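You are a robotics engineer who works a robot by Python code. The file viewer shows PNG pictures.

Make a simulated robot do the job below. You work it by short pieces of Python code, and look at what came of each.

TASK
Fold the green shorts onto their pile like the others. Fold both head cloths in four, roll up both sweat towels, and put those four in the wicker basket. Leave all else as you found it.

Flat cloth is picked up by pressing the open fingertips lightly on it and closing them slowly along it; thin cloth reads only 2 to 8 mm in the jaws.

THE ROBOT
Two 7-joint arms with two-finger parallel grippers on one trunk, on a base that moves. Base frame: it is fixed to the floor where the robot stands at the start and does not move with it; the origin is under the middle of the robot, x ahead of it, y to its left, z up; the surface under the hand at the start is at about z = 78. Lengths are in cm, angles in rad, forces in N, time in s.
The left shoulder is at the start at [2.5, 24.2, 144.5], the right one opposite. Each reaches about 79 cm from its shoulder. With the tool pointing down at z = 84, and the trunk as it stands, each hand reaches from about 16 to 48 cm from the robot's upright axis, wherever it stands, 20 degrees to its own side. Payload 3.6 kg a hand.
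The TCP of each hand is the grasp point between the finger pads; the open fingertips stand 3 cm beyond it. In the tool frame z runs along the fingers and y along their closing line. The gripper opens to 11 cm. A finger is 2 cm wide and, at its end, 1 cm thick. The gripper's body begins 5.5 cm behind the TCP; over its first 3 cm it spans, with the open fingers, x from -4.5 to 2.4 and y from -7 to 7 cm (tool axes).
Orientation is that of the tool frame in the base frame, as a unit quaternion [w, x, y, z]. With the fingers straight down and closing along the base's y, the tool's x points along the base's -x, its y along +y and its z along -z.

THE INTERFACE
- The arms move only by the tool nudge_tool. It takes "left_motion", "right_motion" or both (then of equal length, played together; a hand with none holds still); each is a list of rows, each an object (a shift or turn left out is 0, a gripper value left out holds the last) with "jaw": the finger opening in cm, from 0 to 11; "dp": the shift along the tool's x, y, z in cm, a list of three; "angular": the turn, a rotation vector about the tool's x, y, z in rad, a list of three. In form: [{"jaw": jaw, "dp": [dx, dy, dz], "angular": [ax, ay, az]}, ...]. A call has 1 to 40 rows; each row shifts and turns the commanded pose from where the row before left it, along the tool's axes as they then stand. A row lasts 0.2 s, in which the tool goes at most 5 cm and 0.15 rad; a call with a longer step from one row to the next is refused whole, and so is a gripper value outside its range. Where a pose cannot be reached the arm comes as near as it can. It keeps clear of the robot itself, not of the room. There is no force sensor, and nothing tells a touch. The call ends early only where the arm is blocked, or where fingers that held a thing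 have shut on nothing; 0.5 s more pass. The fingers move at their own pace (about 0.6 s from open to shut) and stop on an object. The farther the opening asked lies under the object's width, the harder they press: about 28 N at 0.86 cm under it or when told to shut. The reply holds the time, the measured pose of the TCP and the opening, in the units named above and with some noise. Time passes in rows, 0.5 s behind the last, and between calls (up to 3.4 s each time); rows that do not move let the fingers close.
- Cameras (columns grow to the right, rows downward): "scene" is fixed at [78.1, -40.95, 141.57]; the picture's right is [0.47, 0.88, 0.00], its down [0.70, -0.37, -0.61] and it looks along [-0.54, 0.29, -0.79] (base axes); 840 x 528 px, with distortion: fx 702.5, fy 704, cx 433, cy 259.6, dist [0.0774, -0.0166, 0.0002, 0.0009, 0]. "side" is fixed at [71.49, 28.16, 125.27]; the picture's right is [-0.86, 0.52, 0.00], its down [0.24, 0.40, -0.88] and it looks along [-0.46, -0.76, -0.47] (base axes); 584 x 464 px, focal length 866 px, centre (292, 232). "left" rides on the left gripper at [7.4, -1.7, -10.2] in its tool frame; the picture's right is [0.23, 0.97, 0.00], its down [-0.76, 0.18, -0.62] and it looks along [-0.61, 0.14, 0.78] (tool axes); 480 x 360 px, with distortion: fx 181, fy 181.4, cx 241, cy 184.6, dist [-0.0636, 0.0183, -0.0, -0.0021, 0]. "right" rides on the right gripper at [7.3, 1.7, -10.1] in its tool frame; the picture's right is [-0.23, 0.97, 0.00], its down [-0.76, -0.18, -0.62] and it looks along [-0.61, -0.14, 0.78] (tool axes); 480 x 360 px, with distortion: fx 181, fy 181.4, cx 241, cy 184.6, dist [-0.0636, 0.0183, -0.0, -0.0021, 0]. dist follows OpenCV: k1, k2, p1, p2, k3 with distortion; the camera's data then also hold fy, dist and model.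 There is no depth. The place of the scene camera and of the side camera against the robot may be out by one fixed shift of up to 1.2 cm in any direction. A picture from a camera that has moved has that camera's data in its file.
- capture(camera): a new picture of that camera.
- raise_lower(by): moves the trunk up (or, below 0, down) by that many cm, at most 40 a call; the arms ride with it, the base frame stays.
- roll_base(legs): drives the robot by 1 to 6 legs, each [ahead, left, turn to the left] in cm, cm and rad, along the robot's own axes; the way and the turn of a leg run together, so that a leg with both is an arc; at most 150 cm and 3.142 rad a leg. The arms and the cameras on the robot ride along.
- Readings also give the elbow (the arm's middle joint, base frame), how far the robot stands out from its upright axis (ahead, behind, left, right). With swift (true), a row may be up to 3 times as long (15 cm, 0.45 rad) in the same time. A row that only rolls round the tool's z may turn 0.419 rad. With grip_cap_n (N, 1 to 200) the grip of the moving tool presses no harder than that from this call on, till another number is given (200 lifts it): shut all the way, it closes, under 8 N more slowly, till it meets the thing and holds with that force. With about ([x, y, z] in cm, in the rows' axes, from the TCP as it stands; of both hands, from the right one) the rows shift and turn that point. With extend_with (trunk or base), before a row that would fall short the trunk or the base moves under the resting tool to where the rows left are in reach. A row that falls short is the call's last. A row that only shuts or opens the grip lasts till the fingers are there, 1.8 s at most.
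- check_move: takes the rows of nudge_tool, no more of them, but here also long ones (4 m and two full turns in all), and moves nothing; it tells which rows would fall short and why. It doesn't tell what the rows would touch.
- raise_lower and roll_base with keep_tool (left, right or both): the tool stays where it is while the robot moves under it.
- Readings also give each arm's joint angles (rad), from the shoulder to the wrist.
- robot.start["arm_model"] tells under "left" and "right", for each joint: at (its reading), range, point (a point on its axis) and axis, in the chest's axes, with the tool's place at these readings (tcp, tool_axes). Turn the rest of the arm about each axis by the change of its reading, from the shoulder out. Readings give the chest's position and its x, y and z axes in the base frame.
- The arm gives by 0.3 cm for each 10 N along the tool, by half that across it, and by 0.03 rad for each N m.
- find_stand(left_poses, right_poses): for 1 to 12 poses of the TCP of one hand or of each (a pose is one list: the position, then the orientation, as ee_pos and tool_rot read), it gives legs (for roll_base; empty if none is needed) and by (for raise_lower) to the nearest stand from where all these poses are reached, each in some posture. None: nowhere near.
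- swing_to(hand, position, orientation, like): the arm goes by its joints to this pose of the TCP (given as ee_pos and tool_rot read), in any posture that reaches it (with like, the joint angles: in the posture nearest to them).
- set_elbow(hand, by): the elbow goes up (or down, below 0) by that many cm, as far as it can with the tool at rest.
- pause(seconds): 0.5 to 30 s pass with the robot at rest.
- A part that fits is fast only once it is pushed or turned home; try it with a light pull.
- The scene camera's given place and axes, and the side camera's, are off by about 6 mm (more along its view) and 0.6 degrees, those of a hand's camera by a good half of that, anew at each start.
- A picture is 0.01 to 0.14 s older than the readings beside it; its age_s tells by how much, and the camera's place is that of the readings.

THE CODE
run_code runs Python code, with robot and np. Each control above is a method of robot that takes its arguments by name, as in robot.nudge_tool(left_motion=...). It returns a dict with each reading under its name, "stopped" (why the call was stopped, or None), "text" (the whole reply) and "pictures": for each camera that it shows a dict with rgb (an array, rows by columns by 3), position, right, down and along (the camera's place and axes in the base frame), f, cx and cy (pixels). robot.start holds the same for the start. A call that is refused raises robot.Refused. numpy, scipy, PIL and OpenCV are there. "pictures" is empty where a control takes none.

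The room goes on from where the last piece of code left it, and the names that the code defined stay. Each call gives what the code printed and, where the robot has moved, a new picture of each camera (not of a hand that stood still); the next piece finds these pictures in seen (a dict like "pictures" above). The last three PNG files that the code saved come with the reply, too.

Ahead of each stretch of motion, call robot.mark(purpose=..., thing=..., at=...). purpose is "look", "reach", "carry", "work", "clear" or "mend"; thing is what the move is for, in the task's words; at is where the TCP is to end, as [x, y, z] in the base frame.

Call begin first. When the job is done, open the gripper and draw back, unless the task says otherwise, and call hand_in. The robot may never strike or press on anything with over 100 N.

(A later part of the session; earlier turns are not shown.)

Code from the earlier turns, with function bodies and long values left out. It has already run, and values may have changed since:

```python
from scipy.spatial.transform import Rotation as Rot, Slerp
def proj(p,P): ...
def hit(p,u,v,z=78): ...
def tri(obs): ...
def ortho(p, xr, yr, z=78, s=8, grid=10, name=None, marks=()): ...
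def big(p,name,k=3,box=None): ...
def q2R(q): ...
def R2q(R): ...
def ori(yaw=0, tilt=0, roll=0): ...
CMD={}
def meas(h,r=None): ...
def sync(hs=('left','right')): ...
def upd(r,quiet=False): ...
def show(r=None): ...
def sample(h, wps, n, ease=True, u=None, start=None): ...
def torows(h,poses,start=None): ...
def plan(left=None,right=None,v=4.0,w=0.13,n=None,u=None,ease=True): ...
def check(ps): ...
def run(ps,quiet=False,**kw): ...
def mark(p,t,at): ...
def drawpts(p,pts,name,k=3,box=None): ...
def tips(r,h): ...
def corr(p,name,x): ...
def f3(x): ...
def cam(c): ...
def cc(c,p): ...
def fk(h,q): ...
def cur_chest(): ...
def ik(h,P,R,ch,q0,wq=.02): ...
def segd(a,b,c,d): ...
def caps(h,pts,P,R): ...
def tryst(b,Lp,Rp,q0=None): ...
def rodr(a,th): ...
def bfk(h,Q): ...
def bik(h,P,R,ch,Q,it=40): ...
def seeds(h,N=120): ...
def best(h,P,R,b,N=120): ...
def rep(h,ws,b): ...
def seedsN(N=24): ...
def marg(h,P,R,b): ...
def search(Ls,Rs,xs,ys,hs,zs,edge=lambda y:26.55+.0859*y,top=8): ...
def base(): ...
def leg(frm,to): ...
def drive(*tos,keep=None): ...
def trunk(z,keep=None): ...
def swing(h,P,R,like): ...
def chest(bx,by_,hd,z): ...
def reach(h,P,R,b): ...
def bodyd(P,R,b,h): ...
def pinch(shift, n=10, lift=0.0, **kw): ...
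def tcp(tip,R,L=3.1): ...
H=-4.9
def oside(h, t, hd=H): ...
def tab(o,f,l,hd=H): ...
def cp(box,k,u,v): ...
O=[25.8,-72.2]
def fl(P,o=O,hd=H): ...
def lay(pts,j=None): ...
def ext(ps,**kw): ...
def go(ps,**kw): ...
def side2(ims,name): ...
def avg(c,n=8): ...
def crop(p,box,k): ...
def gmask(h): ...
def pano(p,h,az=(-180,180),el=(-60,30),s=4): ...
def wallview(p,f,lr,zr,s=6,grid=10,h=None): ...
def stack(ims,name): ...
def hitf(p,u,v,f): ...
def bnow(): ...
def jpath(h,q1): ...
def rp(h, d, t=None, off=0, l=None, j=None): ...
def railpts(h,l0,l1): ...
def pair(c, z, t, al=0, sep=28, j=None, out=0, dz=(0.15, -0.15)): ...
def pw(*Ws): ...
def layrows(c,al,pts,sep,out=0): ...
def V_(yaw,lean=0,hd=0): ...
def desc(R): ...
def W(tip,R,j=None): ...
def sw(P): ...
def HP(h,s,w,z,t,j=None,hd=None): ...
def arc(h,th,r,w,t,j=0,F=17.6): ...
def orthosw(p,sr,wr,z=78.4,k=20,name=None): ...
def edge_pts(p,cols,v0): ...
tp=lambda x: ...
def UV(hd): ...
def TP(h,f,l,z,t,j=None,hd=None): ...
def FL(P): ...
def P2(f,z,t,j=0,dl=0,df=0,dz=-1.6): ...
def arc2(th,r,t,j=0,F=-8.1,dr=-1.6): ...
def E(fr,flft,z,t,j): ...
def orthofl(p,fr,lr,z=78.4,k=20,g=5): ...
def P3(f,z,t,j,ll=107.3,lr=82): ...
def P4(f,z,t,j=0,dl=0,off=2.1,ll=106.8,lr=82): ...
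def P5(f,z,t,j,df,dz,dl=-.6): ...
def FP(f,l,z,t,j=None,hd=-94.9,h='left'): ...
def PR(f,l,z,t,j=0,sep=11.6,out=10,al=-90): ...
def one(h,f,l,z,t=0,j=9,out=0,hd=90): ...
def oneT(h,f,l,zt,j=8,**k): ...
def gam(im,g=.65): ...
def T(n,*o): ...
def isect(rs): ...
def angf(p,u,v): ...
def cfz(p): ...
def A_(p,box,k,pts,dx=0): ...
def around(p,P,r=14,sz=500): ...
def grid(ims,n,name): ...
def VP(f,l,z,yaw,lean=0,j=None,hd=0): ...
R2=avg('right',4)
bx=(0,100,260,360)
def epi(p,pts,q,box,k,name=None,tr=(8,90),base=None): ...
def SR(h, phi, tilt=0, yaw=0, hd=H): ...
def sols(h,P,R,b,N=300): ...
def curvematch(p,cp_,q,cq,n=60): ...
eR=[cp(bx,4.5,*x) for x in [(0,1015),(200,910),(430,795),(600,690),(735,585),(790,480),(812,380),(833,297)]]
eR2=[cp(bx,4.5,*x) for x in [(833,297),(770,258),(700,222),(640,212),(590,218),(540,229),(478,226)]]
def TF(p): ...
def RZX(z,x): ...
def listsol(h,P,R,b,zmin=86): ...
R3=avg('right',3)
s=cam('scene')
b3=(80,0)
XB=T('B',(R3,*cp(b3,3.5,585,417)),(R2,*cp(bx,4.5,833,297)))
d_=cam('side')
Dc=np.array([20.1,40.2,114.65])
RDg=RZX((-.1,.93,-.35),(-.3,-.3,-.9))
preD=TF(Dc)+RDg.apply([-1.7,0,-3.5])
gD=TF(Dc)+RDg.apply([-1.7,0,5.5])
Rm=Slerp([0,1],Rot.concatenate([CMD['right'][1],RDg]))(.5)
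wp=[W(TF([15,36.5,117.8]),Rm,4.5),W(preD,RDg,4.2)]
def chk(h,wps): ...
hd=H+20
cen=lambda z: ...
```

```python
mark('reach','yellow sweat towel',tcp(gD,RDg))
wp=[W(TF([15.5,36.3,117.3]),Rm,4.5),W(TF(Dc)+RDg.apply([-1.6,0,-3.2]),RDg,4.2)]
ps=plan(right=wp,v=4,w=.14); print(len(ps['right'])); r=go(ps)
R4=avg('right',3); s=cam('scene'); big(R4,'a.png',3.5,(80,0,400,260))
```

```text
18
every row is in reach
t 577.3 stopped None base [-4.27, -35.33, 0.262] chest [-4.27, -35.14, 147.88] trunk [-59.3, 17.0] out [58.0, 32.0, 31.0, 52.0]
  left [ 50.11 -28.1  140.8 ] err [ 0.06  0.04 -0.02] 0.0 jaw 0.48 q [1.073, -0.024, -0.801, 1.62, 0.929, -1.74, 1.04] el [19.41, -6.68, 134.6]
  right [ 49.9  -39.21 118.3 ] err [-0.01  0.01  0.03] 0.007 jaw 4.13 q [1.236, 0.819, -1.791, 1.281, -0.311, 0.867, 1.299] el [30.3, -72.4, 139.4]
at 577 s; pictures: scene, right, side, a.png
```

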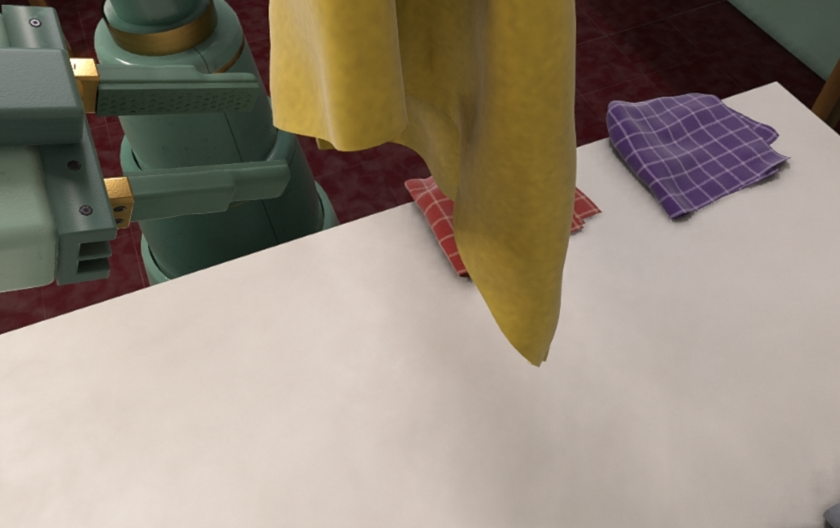

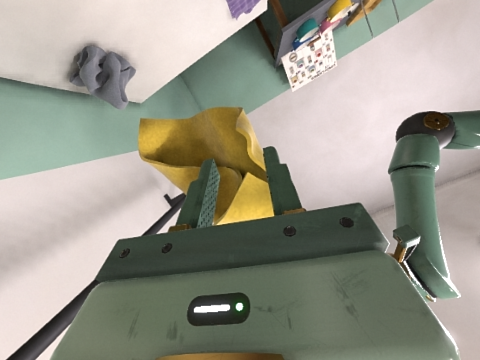

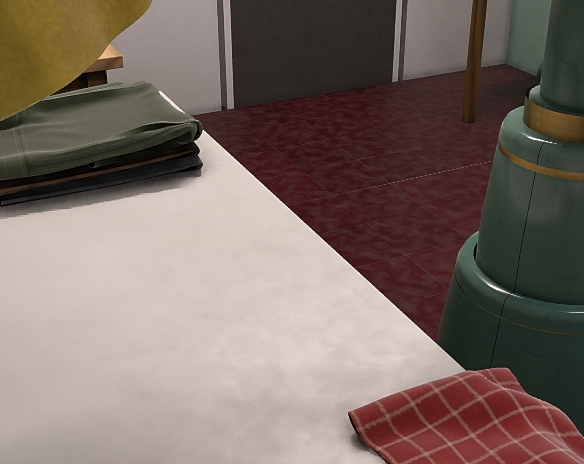

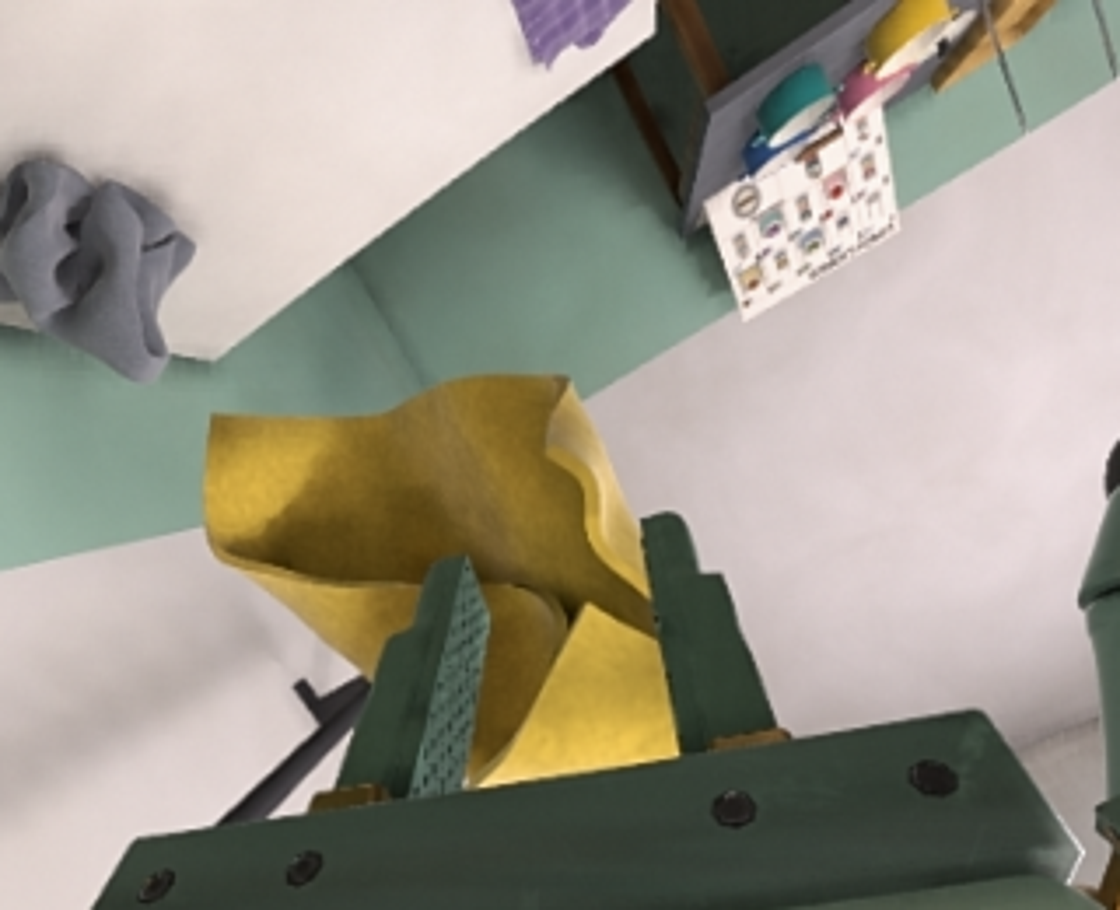

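```python
def intool(h,P): p,R=meas(h); return np.round(R.inv().apply(P-p)-[0,0,3.1],1)
crop(R4,(220,95,290,190),12).save('a.png')
epi(R3,[cp(b3,3.5,*x) for x in [(642,327),(735,352),(880,388),(600,400),(560,500)]],R4,(220,95,290,190),12,'b.png',tr=(10,40))
for n,P in (('D',TF(Dc)),('B',XB)): print(n,intool('right',P),(proj(R4,P[None])[0]+.5-[220,95])*12)
```

```text
D [1.7 0.  3.2] [205.79 427.41]
B [-2.5 -0.   1.6] [317.08 958.8 ]
at 577 s; pictures: a.png, b.png
```

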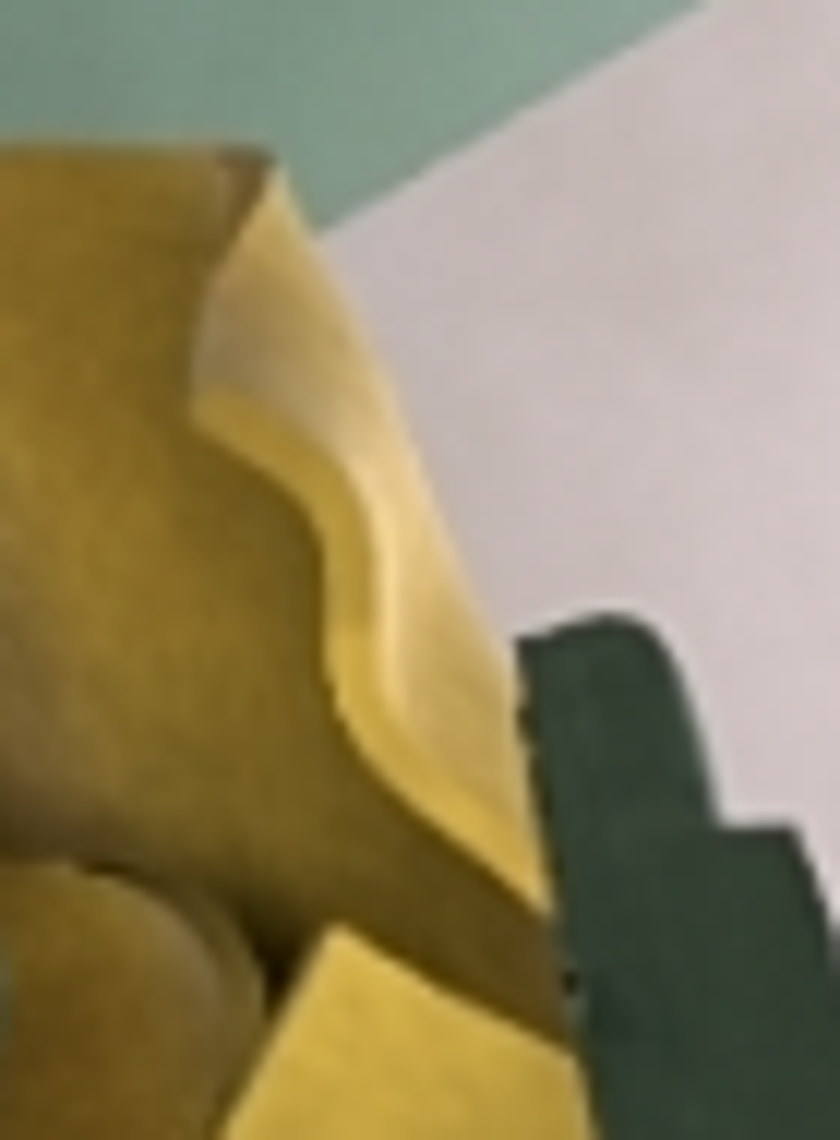

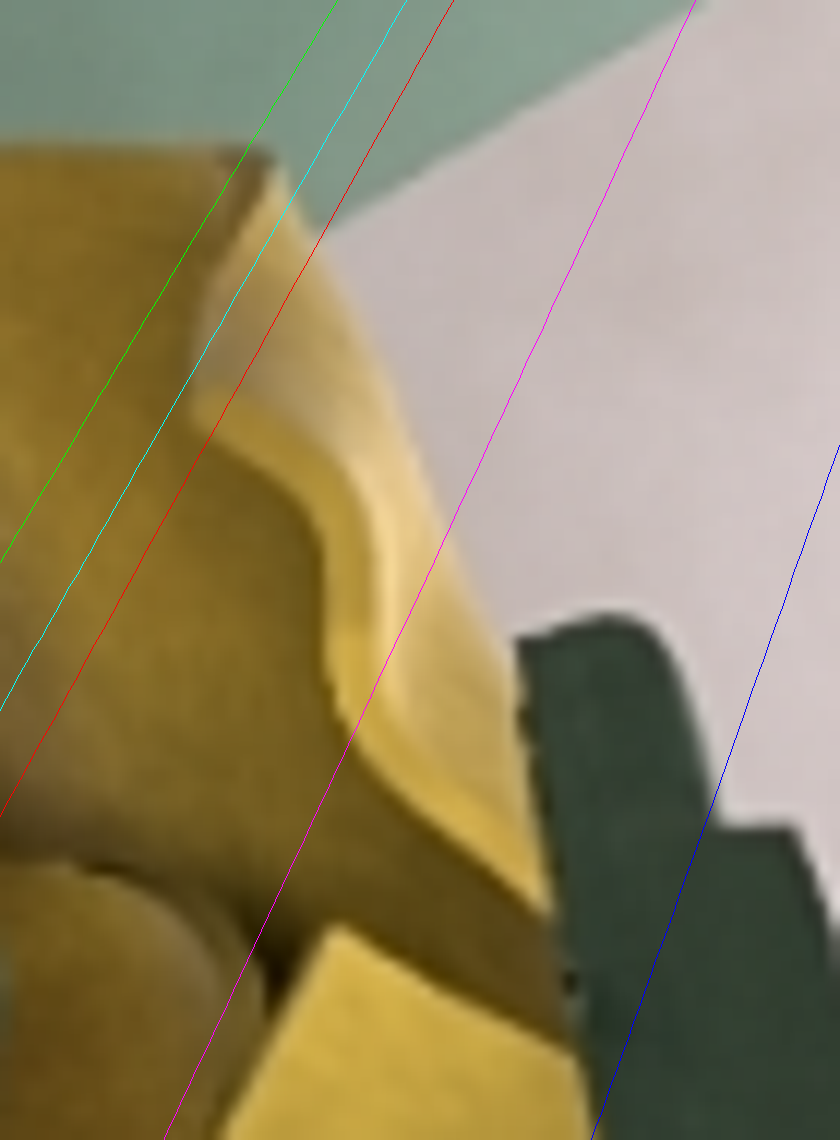

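```python
p0,R0=CMD['right']
ps=plan(right=[(p0+R0.apply([0,.5,3]),R0,4.2),(p0+R0.apply([0,.6,8.9]),R0,4.2)],v=1.8); r=go(ps)
R5=cam('right')
mark('work','yellow sweat towel',CMD['right'][0])
r=pinch({'right':[0,0,0]},n=2)
R6=cam('right'); side2([crop(R5,(140,40,340,240),4),crop(R6,(140,40,340,240),4)],'a.png')
```

```text
every row is in reach
t 579.1 stopped None base [-4.27, -35.33, 0.262] chest [-4.26, -35.13, 147.88] trunk [-59.3, 17.0] out [58.0, 32.0, 31.0, 47.0]
  left [ 50.12 -28.09 140.8 ] err [ 0.07  0.05 -0.02] 0.0 jaw 0.48 q [1.073, -0.024, -0.801, 1.62, 0.929, -1.74, 1.04] el [19.41, -6.68, 134.6]
  right [ 49.22 -30.74 115.34] err [0.06 0.09 0.  ] 0.005 jaw 4.13 q [1.169, 0.604, -1.759, 1.171, -0.271, 0.735, 1.332] el [31.8, -66.4, 136.49]
t 585.3 stopped None base [-4.27, -35.33, 0.262] chest [-4.26, -35.12, 147.88] trunk [-59.3, 17.0] out [58.0, 32.0, 31.0, 46.0]
  left [ 50.12 -28.07 140.79] err [ 0.07  0.07 -0.03] 0.0 jaw 0.48 q [1.073, -0.024, -0.801, 1.62, 0.929, -1.74, 1.04] el [19.41, -6.68, 134.6]
  right [ 49.19 -30.75 115.28] err [ 0.03  0.08 -0.06] 0.005 jaw 0.42 q [1.171, 0.6, -1.761, 1.162, -0.276, 0.752, 1.326] el [31.9, -66.2, 136.5]
at 585 s; pictures: scene, right, side, a.png
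```

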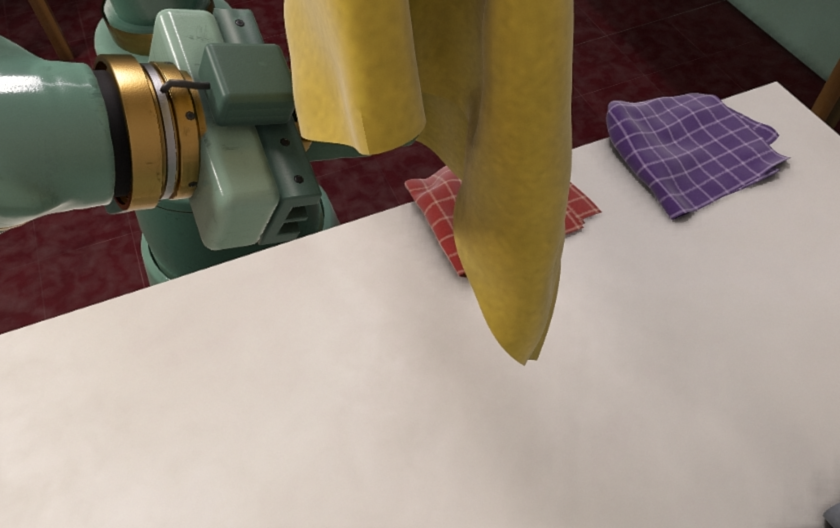

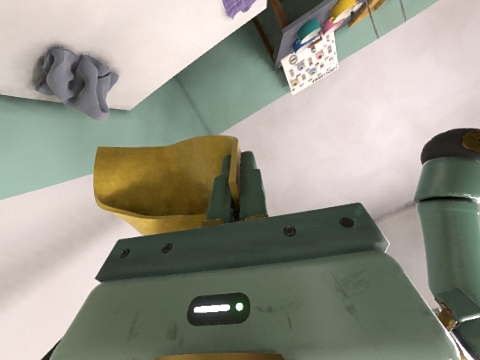

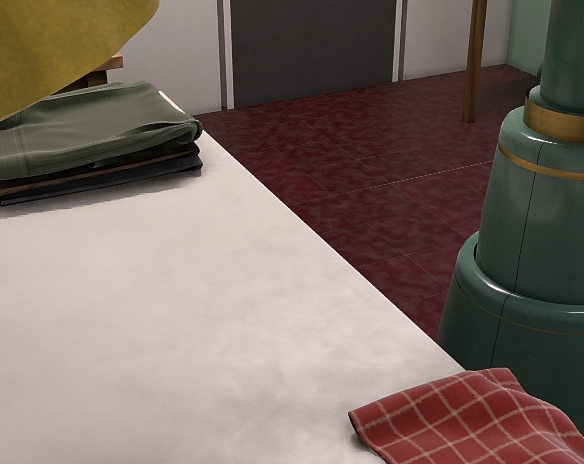

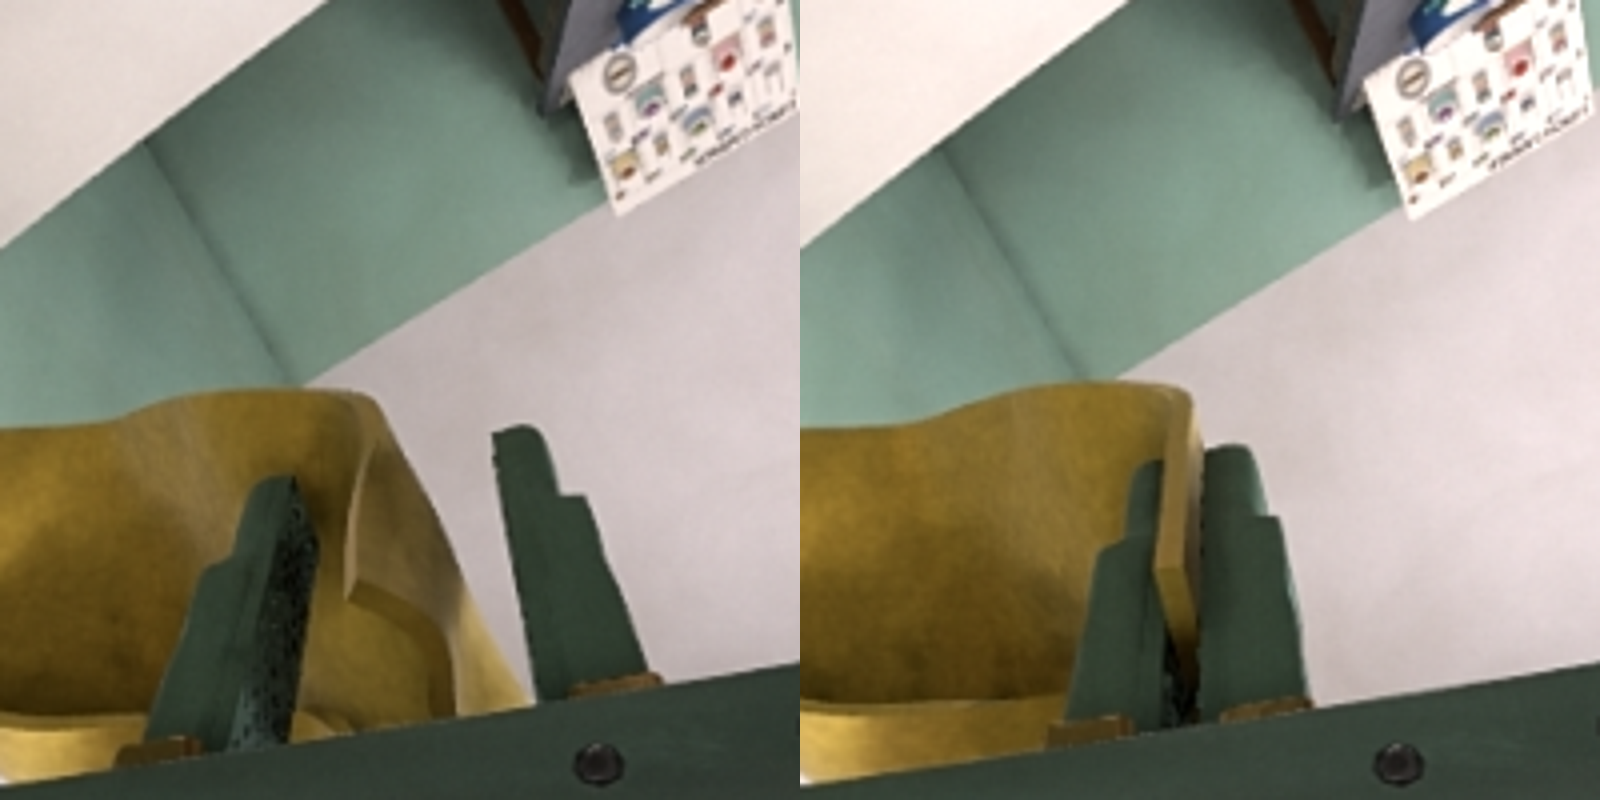

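```python
def LOC(a,lft,z,b=None):
    b=base() if b is None else b; return np.r_[np.array(b[:2])+Rot.from_euler('z',b[2]).apply([a,lft,0])[:2],z]
hd=np.degrees(base()[2])
mark('work','yellow sweat towel',tcp(LOC(44,-6,134),SR('right',0,8,0,hd)))
wl=[VP(20,52.5,135,-12,55,0,-12),VP(12,58,131,-22,57,0,-22),W(LOC(41,14,128),V_(hd-50,60,hd-50),0)]
wr=[W(TF([18,44.6,119.5]),SR('right',135,14,5,hd-8),0),W(TF([14.5,43.6,127]),SR('right',65,10,5,hd-3),0),W(LOC(44,-6,134),SR('right',0,8,0,hd),0)]
ps=plan(left=wl,right=wr,u=[0,.3,.65,1],v=3.5,w=.148); print(len(ps['left']))
print([round(np.linalg.norm(tp(a)-tp(b)),1) for a,b in zip(ps['left'],ps['right'])])
r=go(ps)
```

```text
29
[np.float64(24.8), np.float64(24.1), np.float64(23.1), np.float64(22.0), np.float64(21.0), np.float64(20.1), np.float64(19.2), np.float64(18.4), np.float64(17.7), np.float64(17.0), np.float64(16.3), np.float64(15.8), np.float64(15.4), np.float64(15.0), np.float64(14.8), np.float64(14.8), np.float64(14.9), np.float64(15.0), np.float64(15.3), np.float64(15.7), np.float64(16.2), np.float64(16.7), np.float64(17.4), np.float64(18.1), np.float64(18.8), np.float64(19.6), np.float64(20.4), np.float64(20.9), np.float64(21.1)]
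every row is in reach
t 591.6 stopped None base [-4.27, -35.33, 0.262] chest [-4.28, -35.11, 147.93] trunk [-59.3, 17.0] out [50.0, 32.0, 56.0, 53.0]
  left [ 29.56  -9.52 129.55] err [0.05 0.13 0.  ] 0.004 jaw 0.48 q [0.272, 0.913, -0.389, 2.356, 1.318, -1.073, 0.323] el [-7.29, 14.0, 129.41]
  right [ 40.58 -32.54 134.42] err [ 0.    0.15 -0.01] 0.001 jaw 0.39 q [0.888, 0.813, -0.955, 1.723, -1.011, 1.026, -1.552] el [27.61, -73.41, 134.51]
at 592 s; pictures: scene, right, left, side
```

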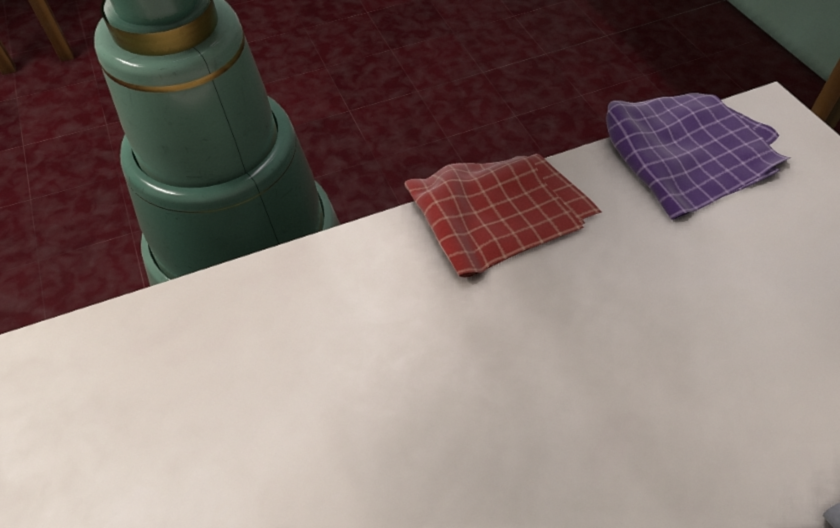

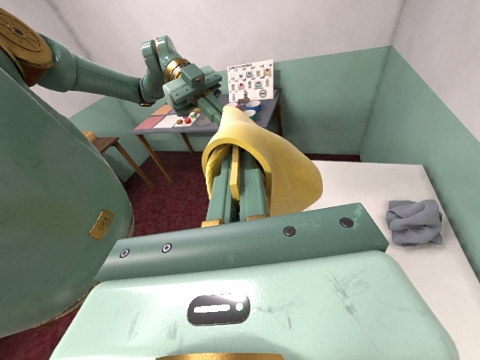

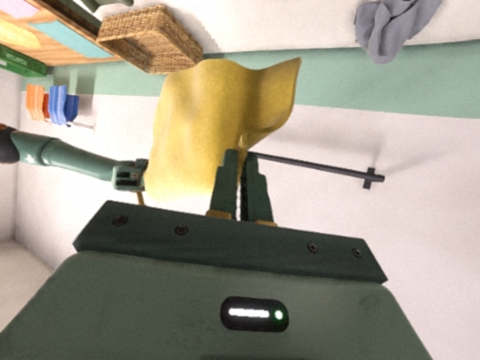

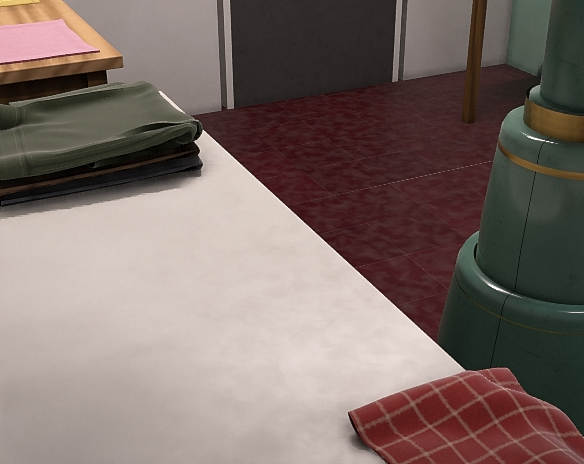

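```python
mark('mend','yellow sweat towel',tcp(LOC(44,-4,132),SR('right',0,62,0,hd)))
wl=[W(LOC(42,11.5,120),V_(hd-55,62,hd-55),0),W(LOC(43,7,112),V_(hd-60,65,hd-60),0)]
wr=[W(LOC(44,-5,133.5),SR('right',0,36,0,hd),0),W(LOC(44,-4,132.5),SR('right',0,62,0,hd),0)]
ps=plan(left=wl,right=wr,u=[0,.5,1],v=3,w=.12); print(len(ps['left']))
print([float(round(np.linalg.norm(tp(a)-tp(b)),1)) for a,b in zip(ps['left'],ps['right'])])
r=go(ps)
```

```text
11
[21.1, 21.0, 21.0, 21.1, 21.3, 21.5, 21.8, 22.2, 22.8, 23.1, 23.3]
every row is in reach
t 594.6 stopped None base [-4.27, -35.33, 0.262] chest [-4.27, -35.12, 147.84] trunk [-59.3, 17.0] out [50.0, 32.0, 49.0, 46.0]
  left [ 33.53 -15.42 113.38] err [0.07 0.03 0.07] 0.004 jaw 0.48 q [0.197, 0.618, -0.628, 1.855, 1.407, -0.703, -0.508] el [-5.9, 6.68, 122.29]
  right [ 39.69 -29.   135.19] err [ 0.05  0.2  -0.05] 0.002 jaw 0.4 q [1.635, 0.597, -1.513, 1.733, -1.71, 1.428, -0.869] el [34.3, -65.49, 149.49]
at 595 s; pictures: scene, right, left, side
```

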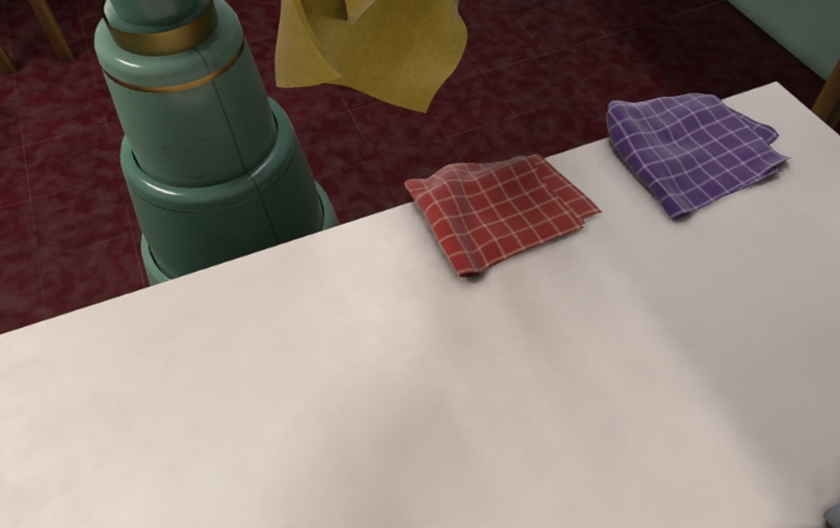

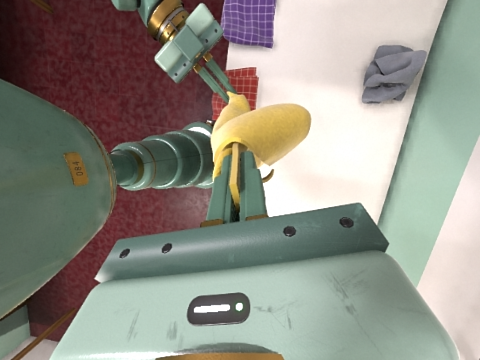

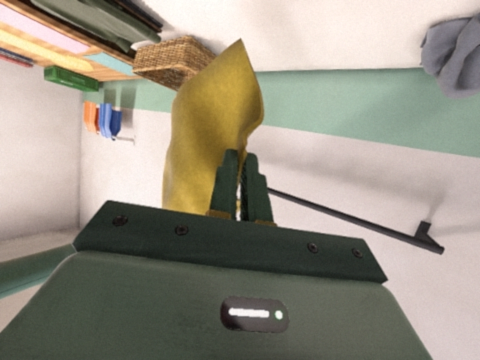

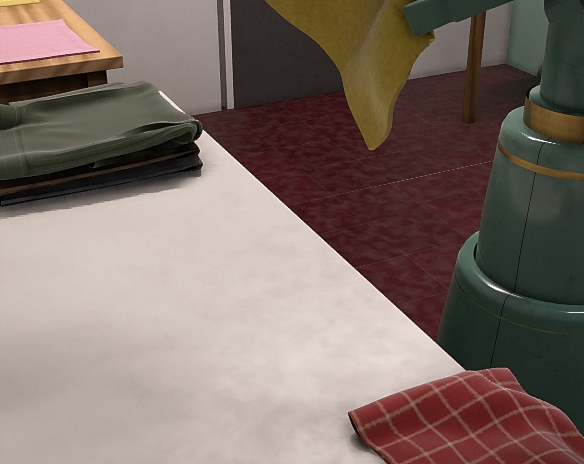

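```python
mark('clear','yellow sweat towel',LOC(36,20,114))
p0,R0=CMD['left']
ps=plan(left=[(p0+R0.apply([0,0,-.3]),R0,3.5),(p0+R0.apply([0,0,-5]),R0,4.5),W(LOC(39,19,112),V_(hd-65,80,hd-65),4.5)],u=[0,.25,.55,1],n=9); r=go(ps)
robot.pause(seconds=1.0)
L7=avg('left',2); R7=cam('right'); s=cam('scene'); d_=cam('side')
side2([crop(L7,(100,0,380,260),3),crop(R7,(160,40,360,240),3)],'a.png')
```

```text
every row is in reach
t 597.4 stopped None base [-4.27, -35.33, 0.262] chest [-4.29, -35.11, 147.93] trunk [-59.3, 17.0] out [50.0, 32.0, 51.0, 46.0]
  left [ 26.44  -4.46 112.55] err [-0.07  0.08  0.01] 0.006 jaw 4.49 q [-0.103, 0.693, -0.234, 1.665, 2.419, -1.018, -1.395] el [-13.62, 7.49, 123.39]
  right [ 39.67 -29.01 135.21] err [ 0.03  0.19 -0.03] 0.002 jaw 0.4 q [1.632, 0.599, -1.515, 1.735, -1.71, 1.426, -0.869] el [34.19, -65.49, 149.59]
at 599 s; pictures: scene, left, side, a.png
```

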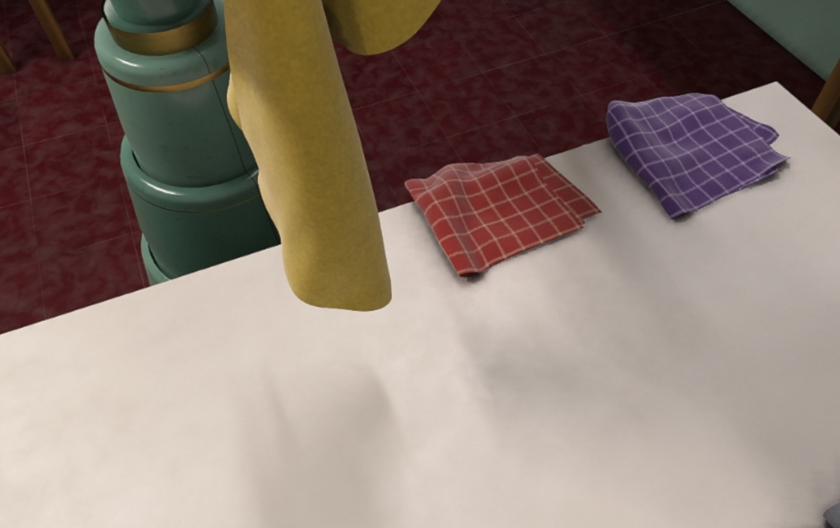

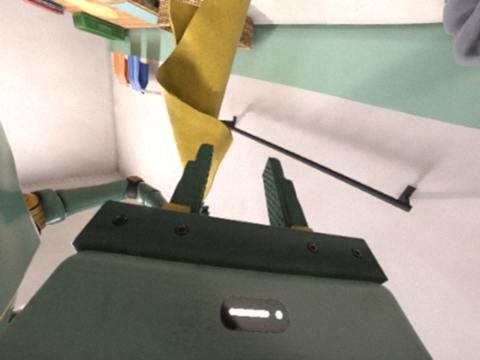

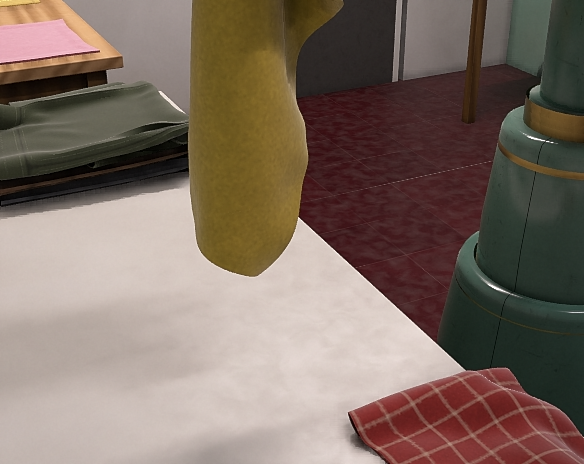

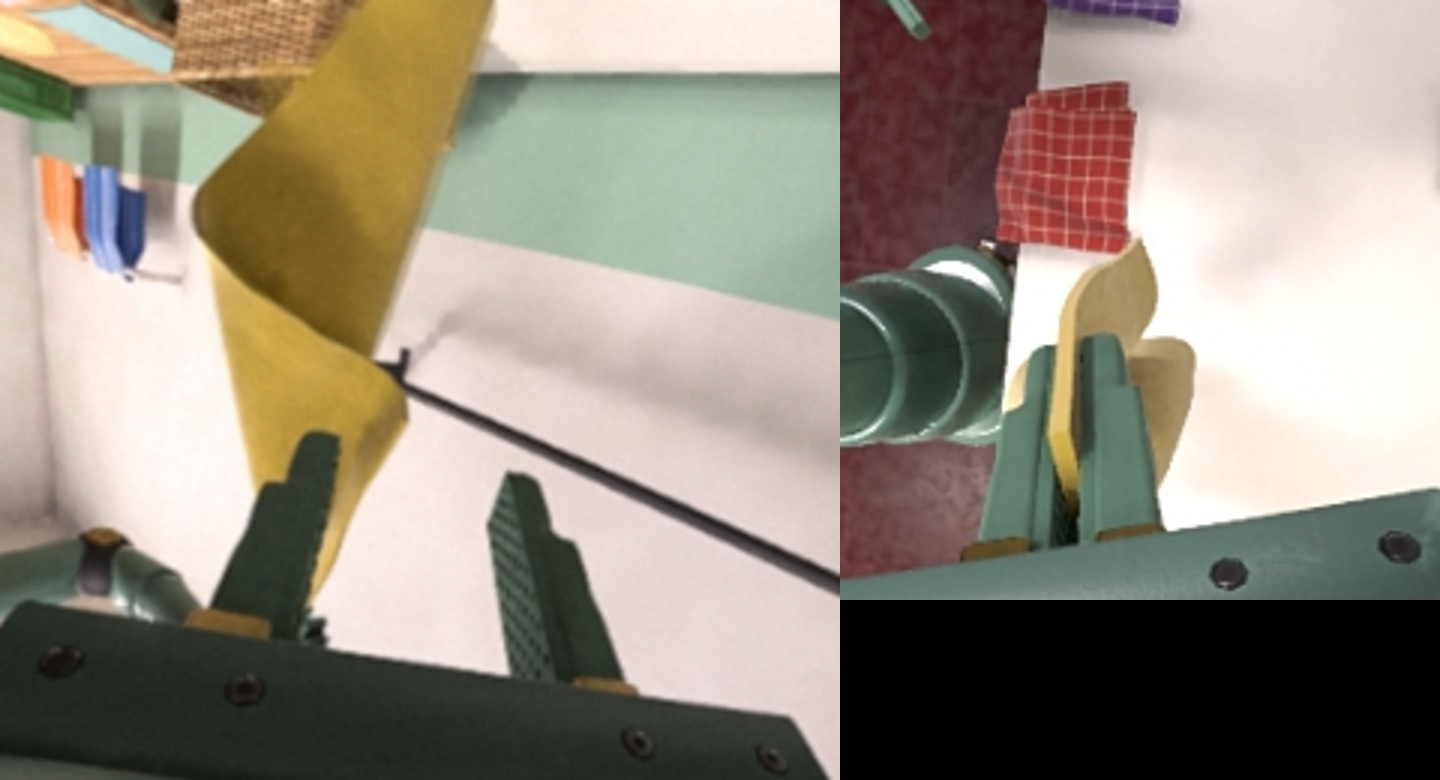

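```python
b7=(100,0)
eL=[cp(b7,3,*x) for x in [(312,600),(345,530),(385,460),(407,420),(400,385),(378,362),(330,335),(260,295),(212,250),(194,215),(200,188),(265,120)]]
curvematch(L7,eL,s,[(322,0),(328,36),(345,48),(365,55),(395,48),(420,25),(440,0)])
print(); curvematch(L7,eL,d_,[(295,70),(300,45),(320,25),(343,8),(340,0)])
print(); curvematch(L7,eL,R7,[cp((160,40),3,u-840,v) for u,v in [(1065,340),(1068,300),(1090,272),(1120,258),(1138,238),(1155,280),(1155,310),(1135,340)]])
print(FL(tp(meas('right'))),FL(tp(meas('left'))))
side2([crop(s,(210,0,460,130),3.5),crop(d_,(240,0,400,130),3.5)],'a.png'); crop(L7,(140,0,270,215),5).save('b.png')
```

```text
(204, 200) []
(214, 176) []
(228, 153) [([21.9, 41.4, 123.2], np.float64(0.01))]
(235, 140) [([15.1, 48.7, 116.7], np.float64(0.19))]
(233, 128) []
(226, 120) [([8.8, 51.1, 112.1], np.float64(0.13))]
(210, 111) [([9.2, 46.2, 111.7], np.float64(0.01))]
(186, 98) [([4.4, 45.5, 110.0], np.float64(0.0))]
(170, 83) [([1.0, 46.1, 108.1], np.float64(0.01))]
(164, 71) [([-0.2, 46.5, 106.8], np.float64(0.01))]
(166, 62) [([-0.4, 47.4, 105.6], np.float64(0.01))]
(188, 40) [([-2.7, 55.6, 103.6], np.float64(0.15))]

(204, 200) []
(214, 176) []
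(228, 153) []
(235, 140) []
(233, 128) [([8.8, 53.3, 112.7], np.float64(0.0))]
(226, 120) [([8.0, 52.0, 111.8], np.float64(0.0))]
(210, 111) [([6.5, 49.4, 111.1], np.float64(0.0))]
(186, 98) [([4.4, 45.5, 110.0], np.float64(0.0))]
(170, 83) [([3.4, 41.8, 108.4], np.float64(0.0))]
(164, 71) [([3.5, 39.4, 106.8], np.float64(0.0))]
(166, 62) [([4.3, 38.3, 105.3], np.float64(0.0))]
(188, 40) []

(204, 200) [([9.2, 48.4, 130.6], np.float64(0.0)), ([11.0, 46.6, 132.3], np.float64(0.06))]
(214, 176) [([9.8, 50.0, 123.9], np.float64(0.01)), ([11.5, 48.4, 125.0], np.float64(0.0))]
(228, 153) [([10.3, 51.8, 117.9], np.float64(0.15))]
(235, 140) []
(233, 128) [([9.8, 52.3, 113.0], np.float64(0.0)), ([10.3, 51.9, 113.1], np.float64(0.0))]
(226, 120) [([8.8, 51.2, 112.0], np.float64(0.0)), ([11.7, 48.3, 112.7], np.float64(0.0))]
(210, 111) [([6.6, 49.4, 111.1], np.float64(0.02))]
(186, 98) []
(170, 83) []
(164, 71) []
(166, 62) []
(188, 40) [([4.4, 45.0, 101.7], np.float64(0.32))]
[  9.6  45.6 132.5] [ -3.   65.4 112. ]
at 599 s; pictures: a.png, b.png
```

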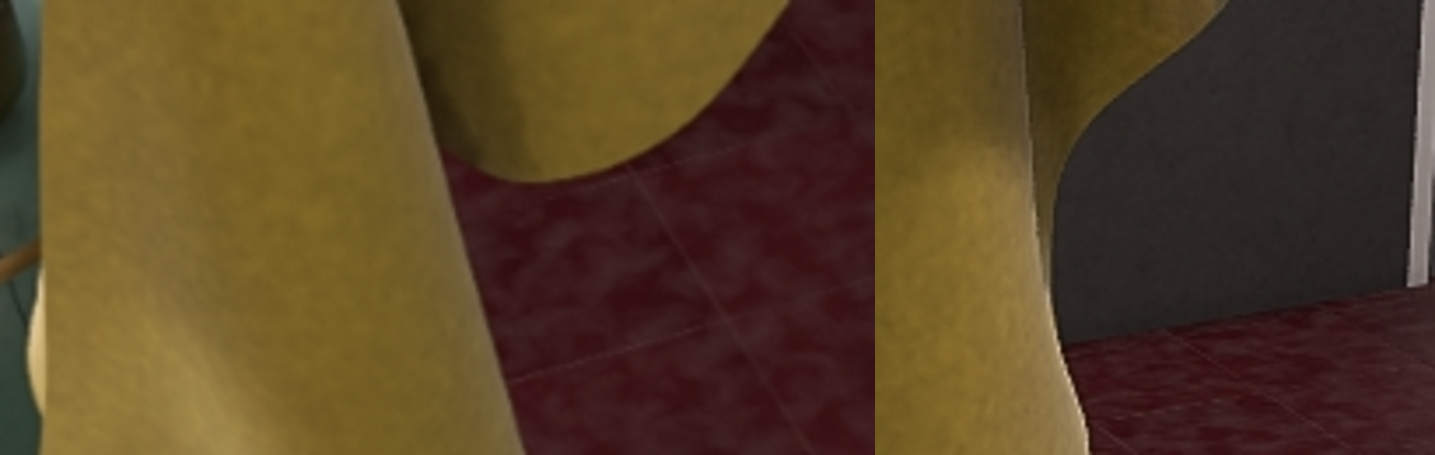

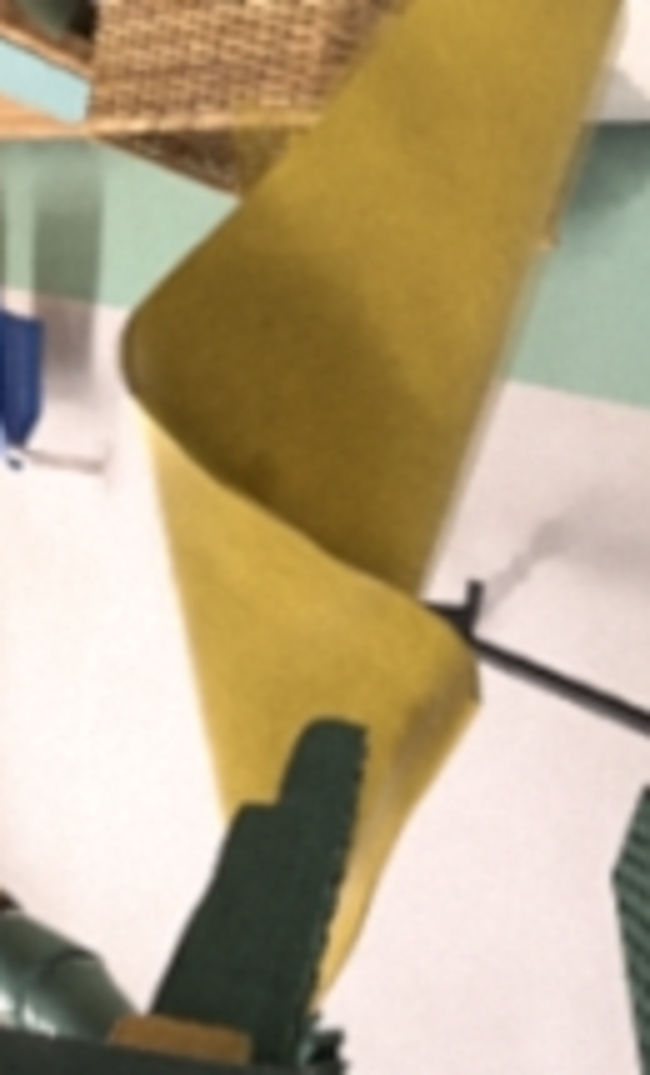

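```python
XC=T('C',(L7,235.5,139.5),(R7,*cp((160,40),3,1138-840,238)))
mark('reach','yellow sweat towel',TF([13,31,116]))
drive((*tab(O,-33,29),H)); trunk(131,keep='right')
print(FL(tp(meas('right'))),FL(tp(meas('left'))))
```

```text
C [ 10.3  52.5 114.9] [0.44 0.44]
t 601.5 stopped None base [-5.23, -40.23, -0.085] chest [-4.64, -40.29, 147.92] trunk [-59.3, 17.0] out [50.0, 33.0, 51.0, 46.0]
  left [ 34.62 -21.85 112.53] err [0. 0. 0.] 0.0 jaw 4.49 q [-0.103, 0.693, -0.236, 1.665, 2.416, -1.016, -1.391] el [1.01, 2.9, 123.4]
  right [ 38.77 -49.43 135.23] err [0. 0. 0.] 0.0 jaw 0.4 q [1.634, 0.599, -1.515, 1.735, -1.71, 1.426, -0.871] el [21.41, -82.0, 149.59]
t 604.8 stopped None base [-5.23, -40.22, -0.085] chest [-2.79, -40.52, 130.99] trunk [-42.3, 34.0] out [50.0, 33.0, 47.0, 44.0]
  left [ 34.66 -21.87  95.69] err [0. 0. 0.] 0.0 jaw 4.49 q [-0.147, 0.553, -0.044, 1.726, 2.283, -1.175, -1.253] el [-0.11, -0.12, 104.3]
  right [ 38.78 -49.49 135.28] err [0. 0. 0.] 0.0 jaw 0.4 q [1.997, 0.534, -1.4, 1.581, -1.58, 1.765, -0.96] el [22.2, -80.31, 141.5]
[ 11.   25.2 132.5] [ 5.8 48.2 95.2]
at 605 s; pictures: scene, right, left, side
```

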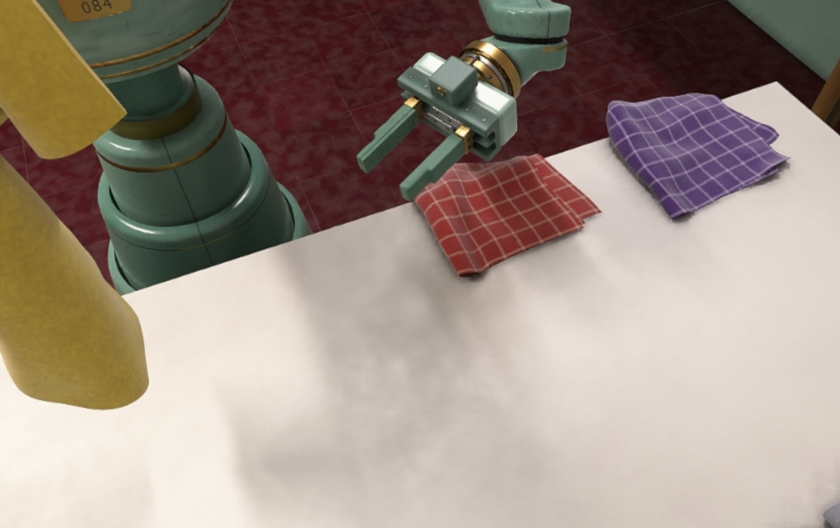

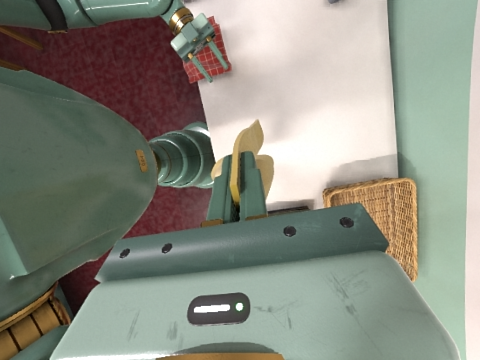

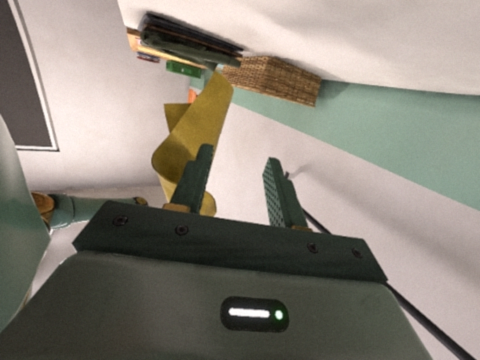

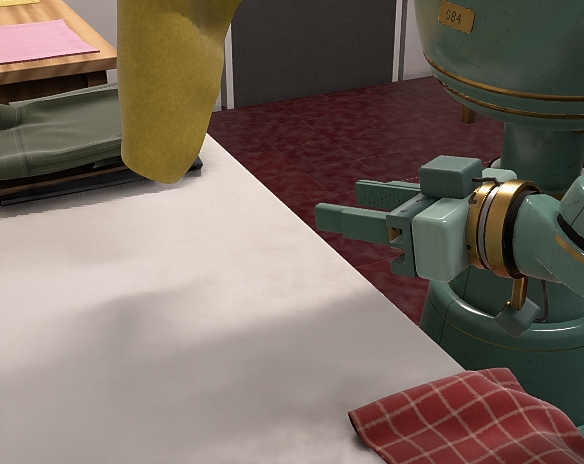

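```python
s=avg('scene',3); R8=avg('right',3); L8=avg('left',3)
XC=T('C',(s,125.5,113),(R8,258.5,119.5))
curvematch(s,[(37,0),(60,30),(85,62),(105,87),(125,113)],R8,[(235,155),(236,140),(243,131),(251,126),(258.5,119.5)])
print(); curvematch(s,[(125,113),(105,130),(80,148),(55,158),(35,152),(10,120)],L8,[(217,205),(205,190),(185,183),(165,176),(153,165),(152,155),(165,140)])
side2([crop(s,(0,0,160,180),4),crop(R8,(200,105,290,195),8)],'a.png'); crop(L8,(140,90,240,230),7).save('b.png')
```

```text
C [ 13.5  31.1 115. ] [0.04 0.04]
(37, 0) [([12.2, 29.4, 121.6], np.float64(0.0))]
(60, 30) [([12.4, 29.8, 119.9], np.float64(0.0))]
(85, 62) [([12.6, 30.2, 118.0], np.float64(0.0))]
(105, 87) [([12.9, 30.6, 116.5], np.float64(0.0))]
(125, 113) [([13.2, 31.0, 114.7], np.float64(0.0))]

(125, 113) [([2.8, 29.7, 106.7], np.float64(0.15))]
(105, 130) [([14.4, 29.7, 114.6], np.float64(0.18)), ([6.4, 28.5, 108.6], np.float64(0.01)), ([0.9, 27.6, 104.4], np.float64(0.0))]
(80, 148) [([13.3, 27.9, 113.2], np.float64(0.0)), ([10.5, 27.4, 111.0], np.float64(0.0)), ([1.4, 25.5, 103.7], np.float64(0.02))]
(55, 158) [([12.5, 26.3, 112.4], np.float64(0.05)), ([2.0, 23.7, 103.9], np.float64(0.01))]
(35, 152) [([13.7, 25.8, 114.0], np.float64(0.01)), ([11.7, 25.3, 112.5], np.float64(0.01)), ([1.8, 22.7, 104.7], np.float64(0.02))]
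(10, 120) [([5.8, 23.5, 110.7], np.float64(0.01)), ([1.5, 22.4, 107.7], np.float64(0.01))]
at 610 s; pictures: a.png, b.png
```

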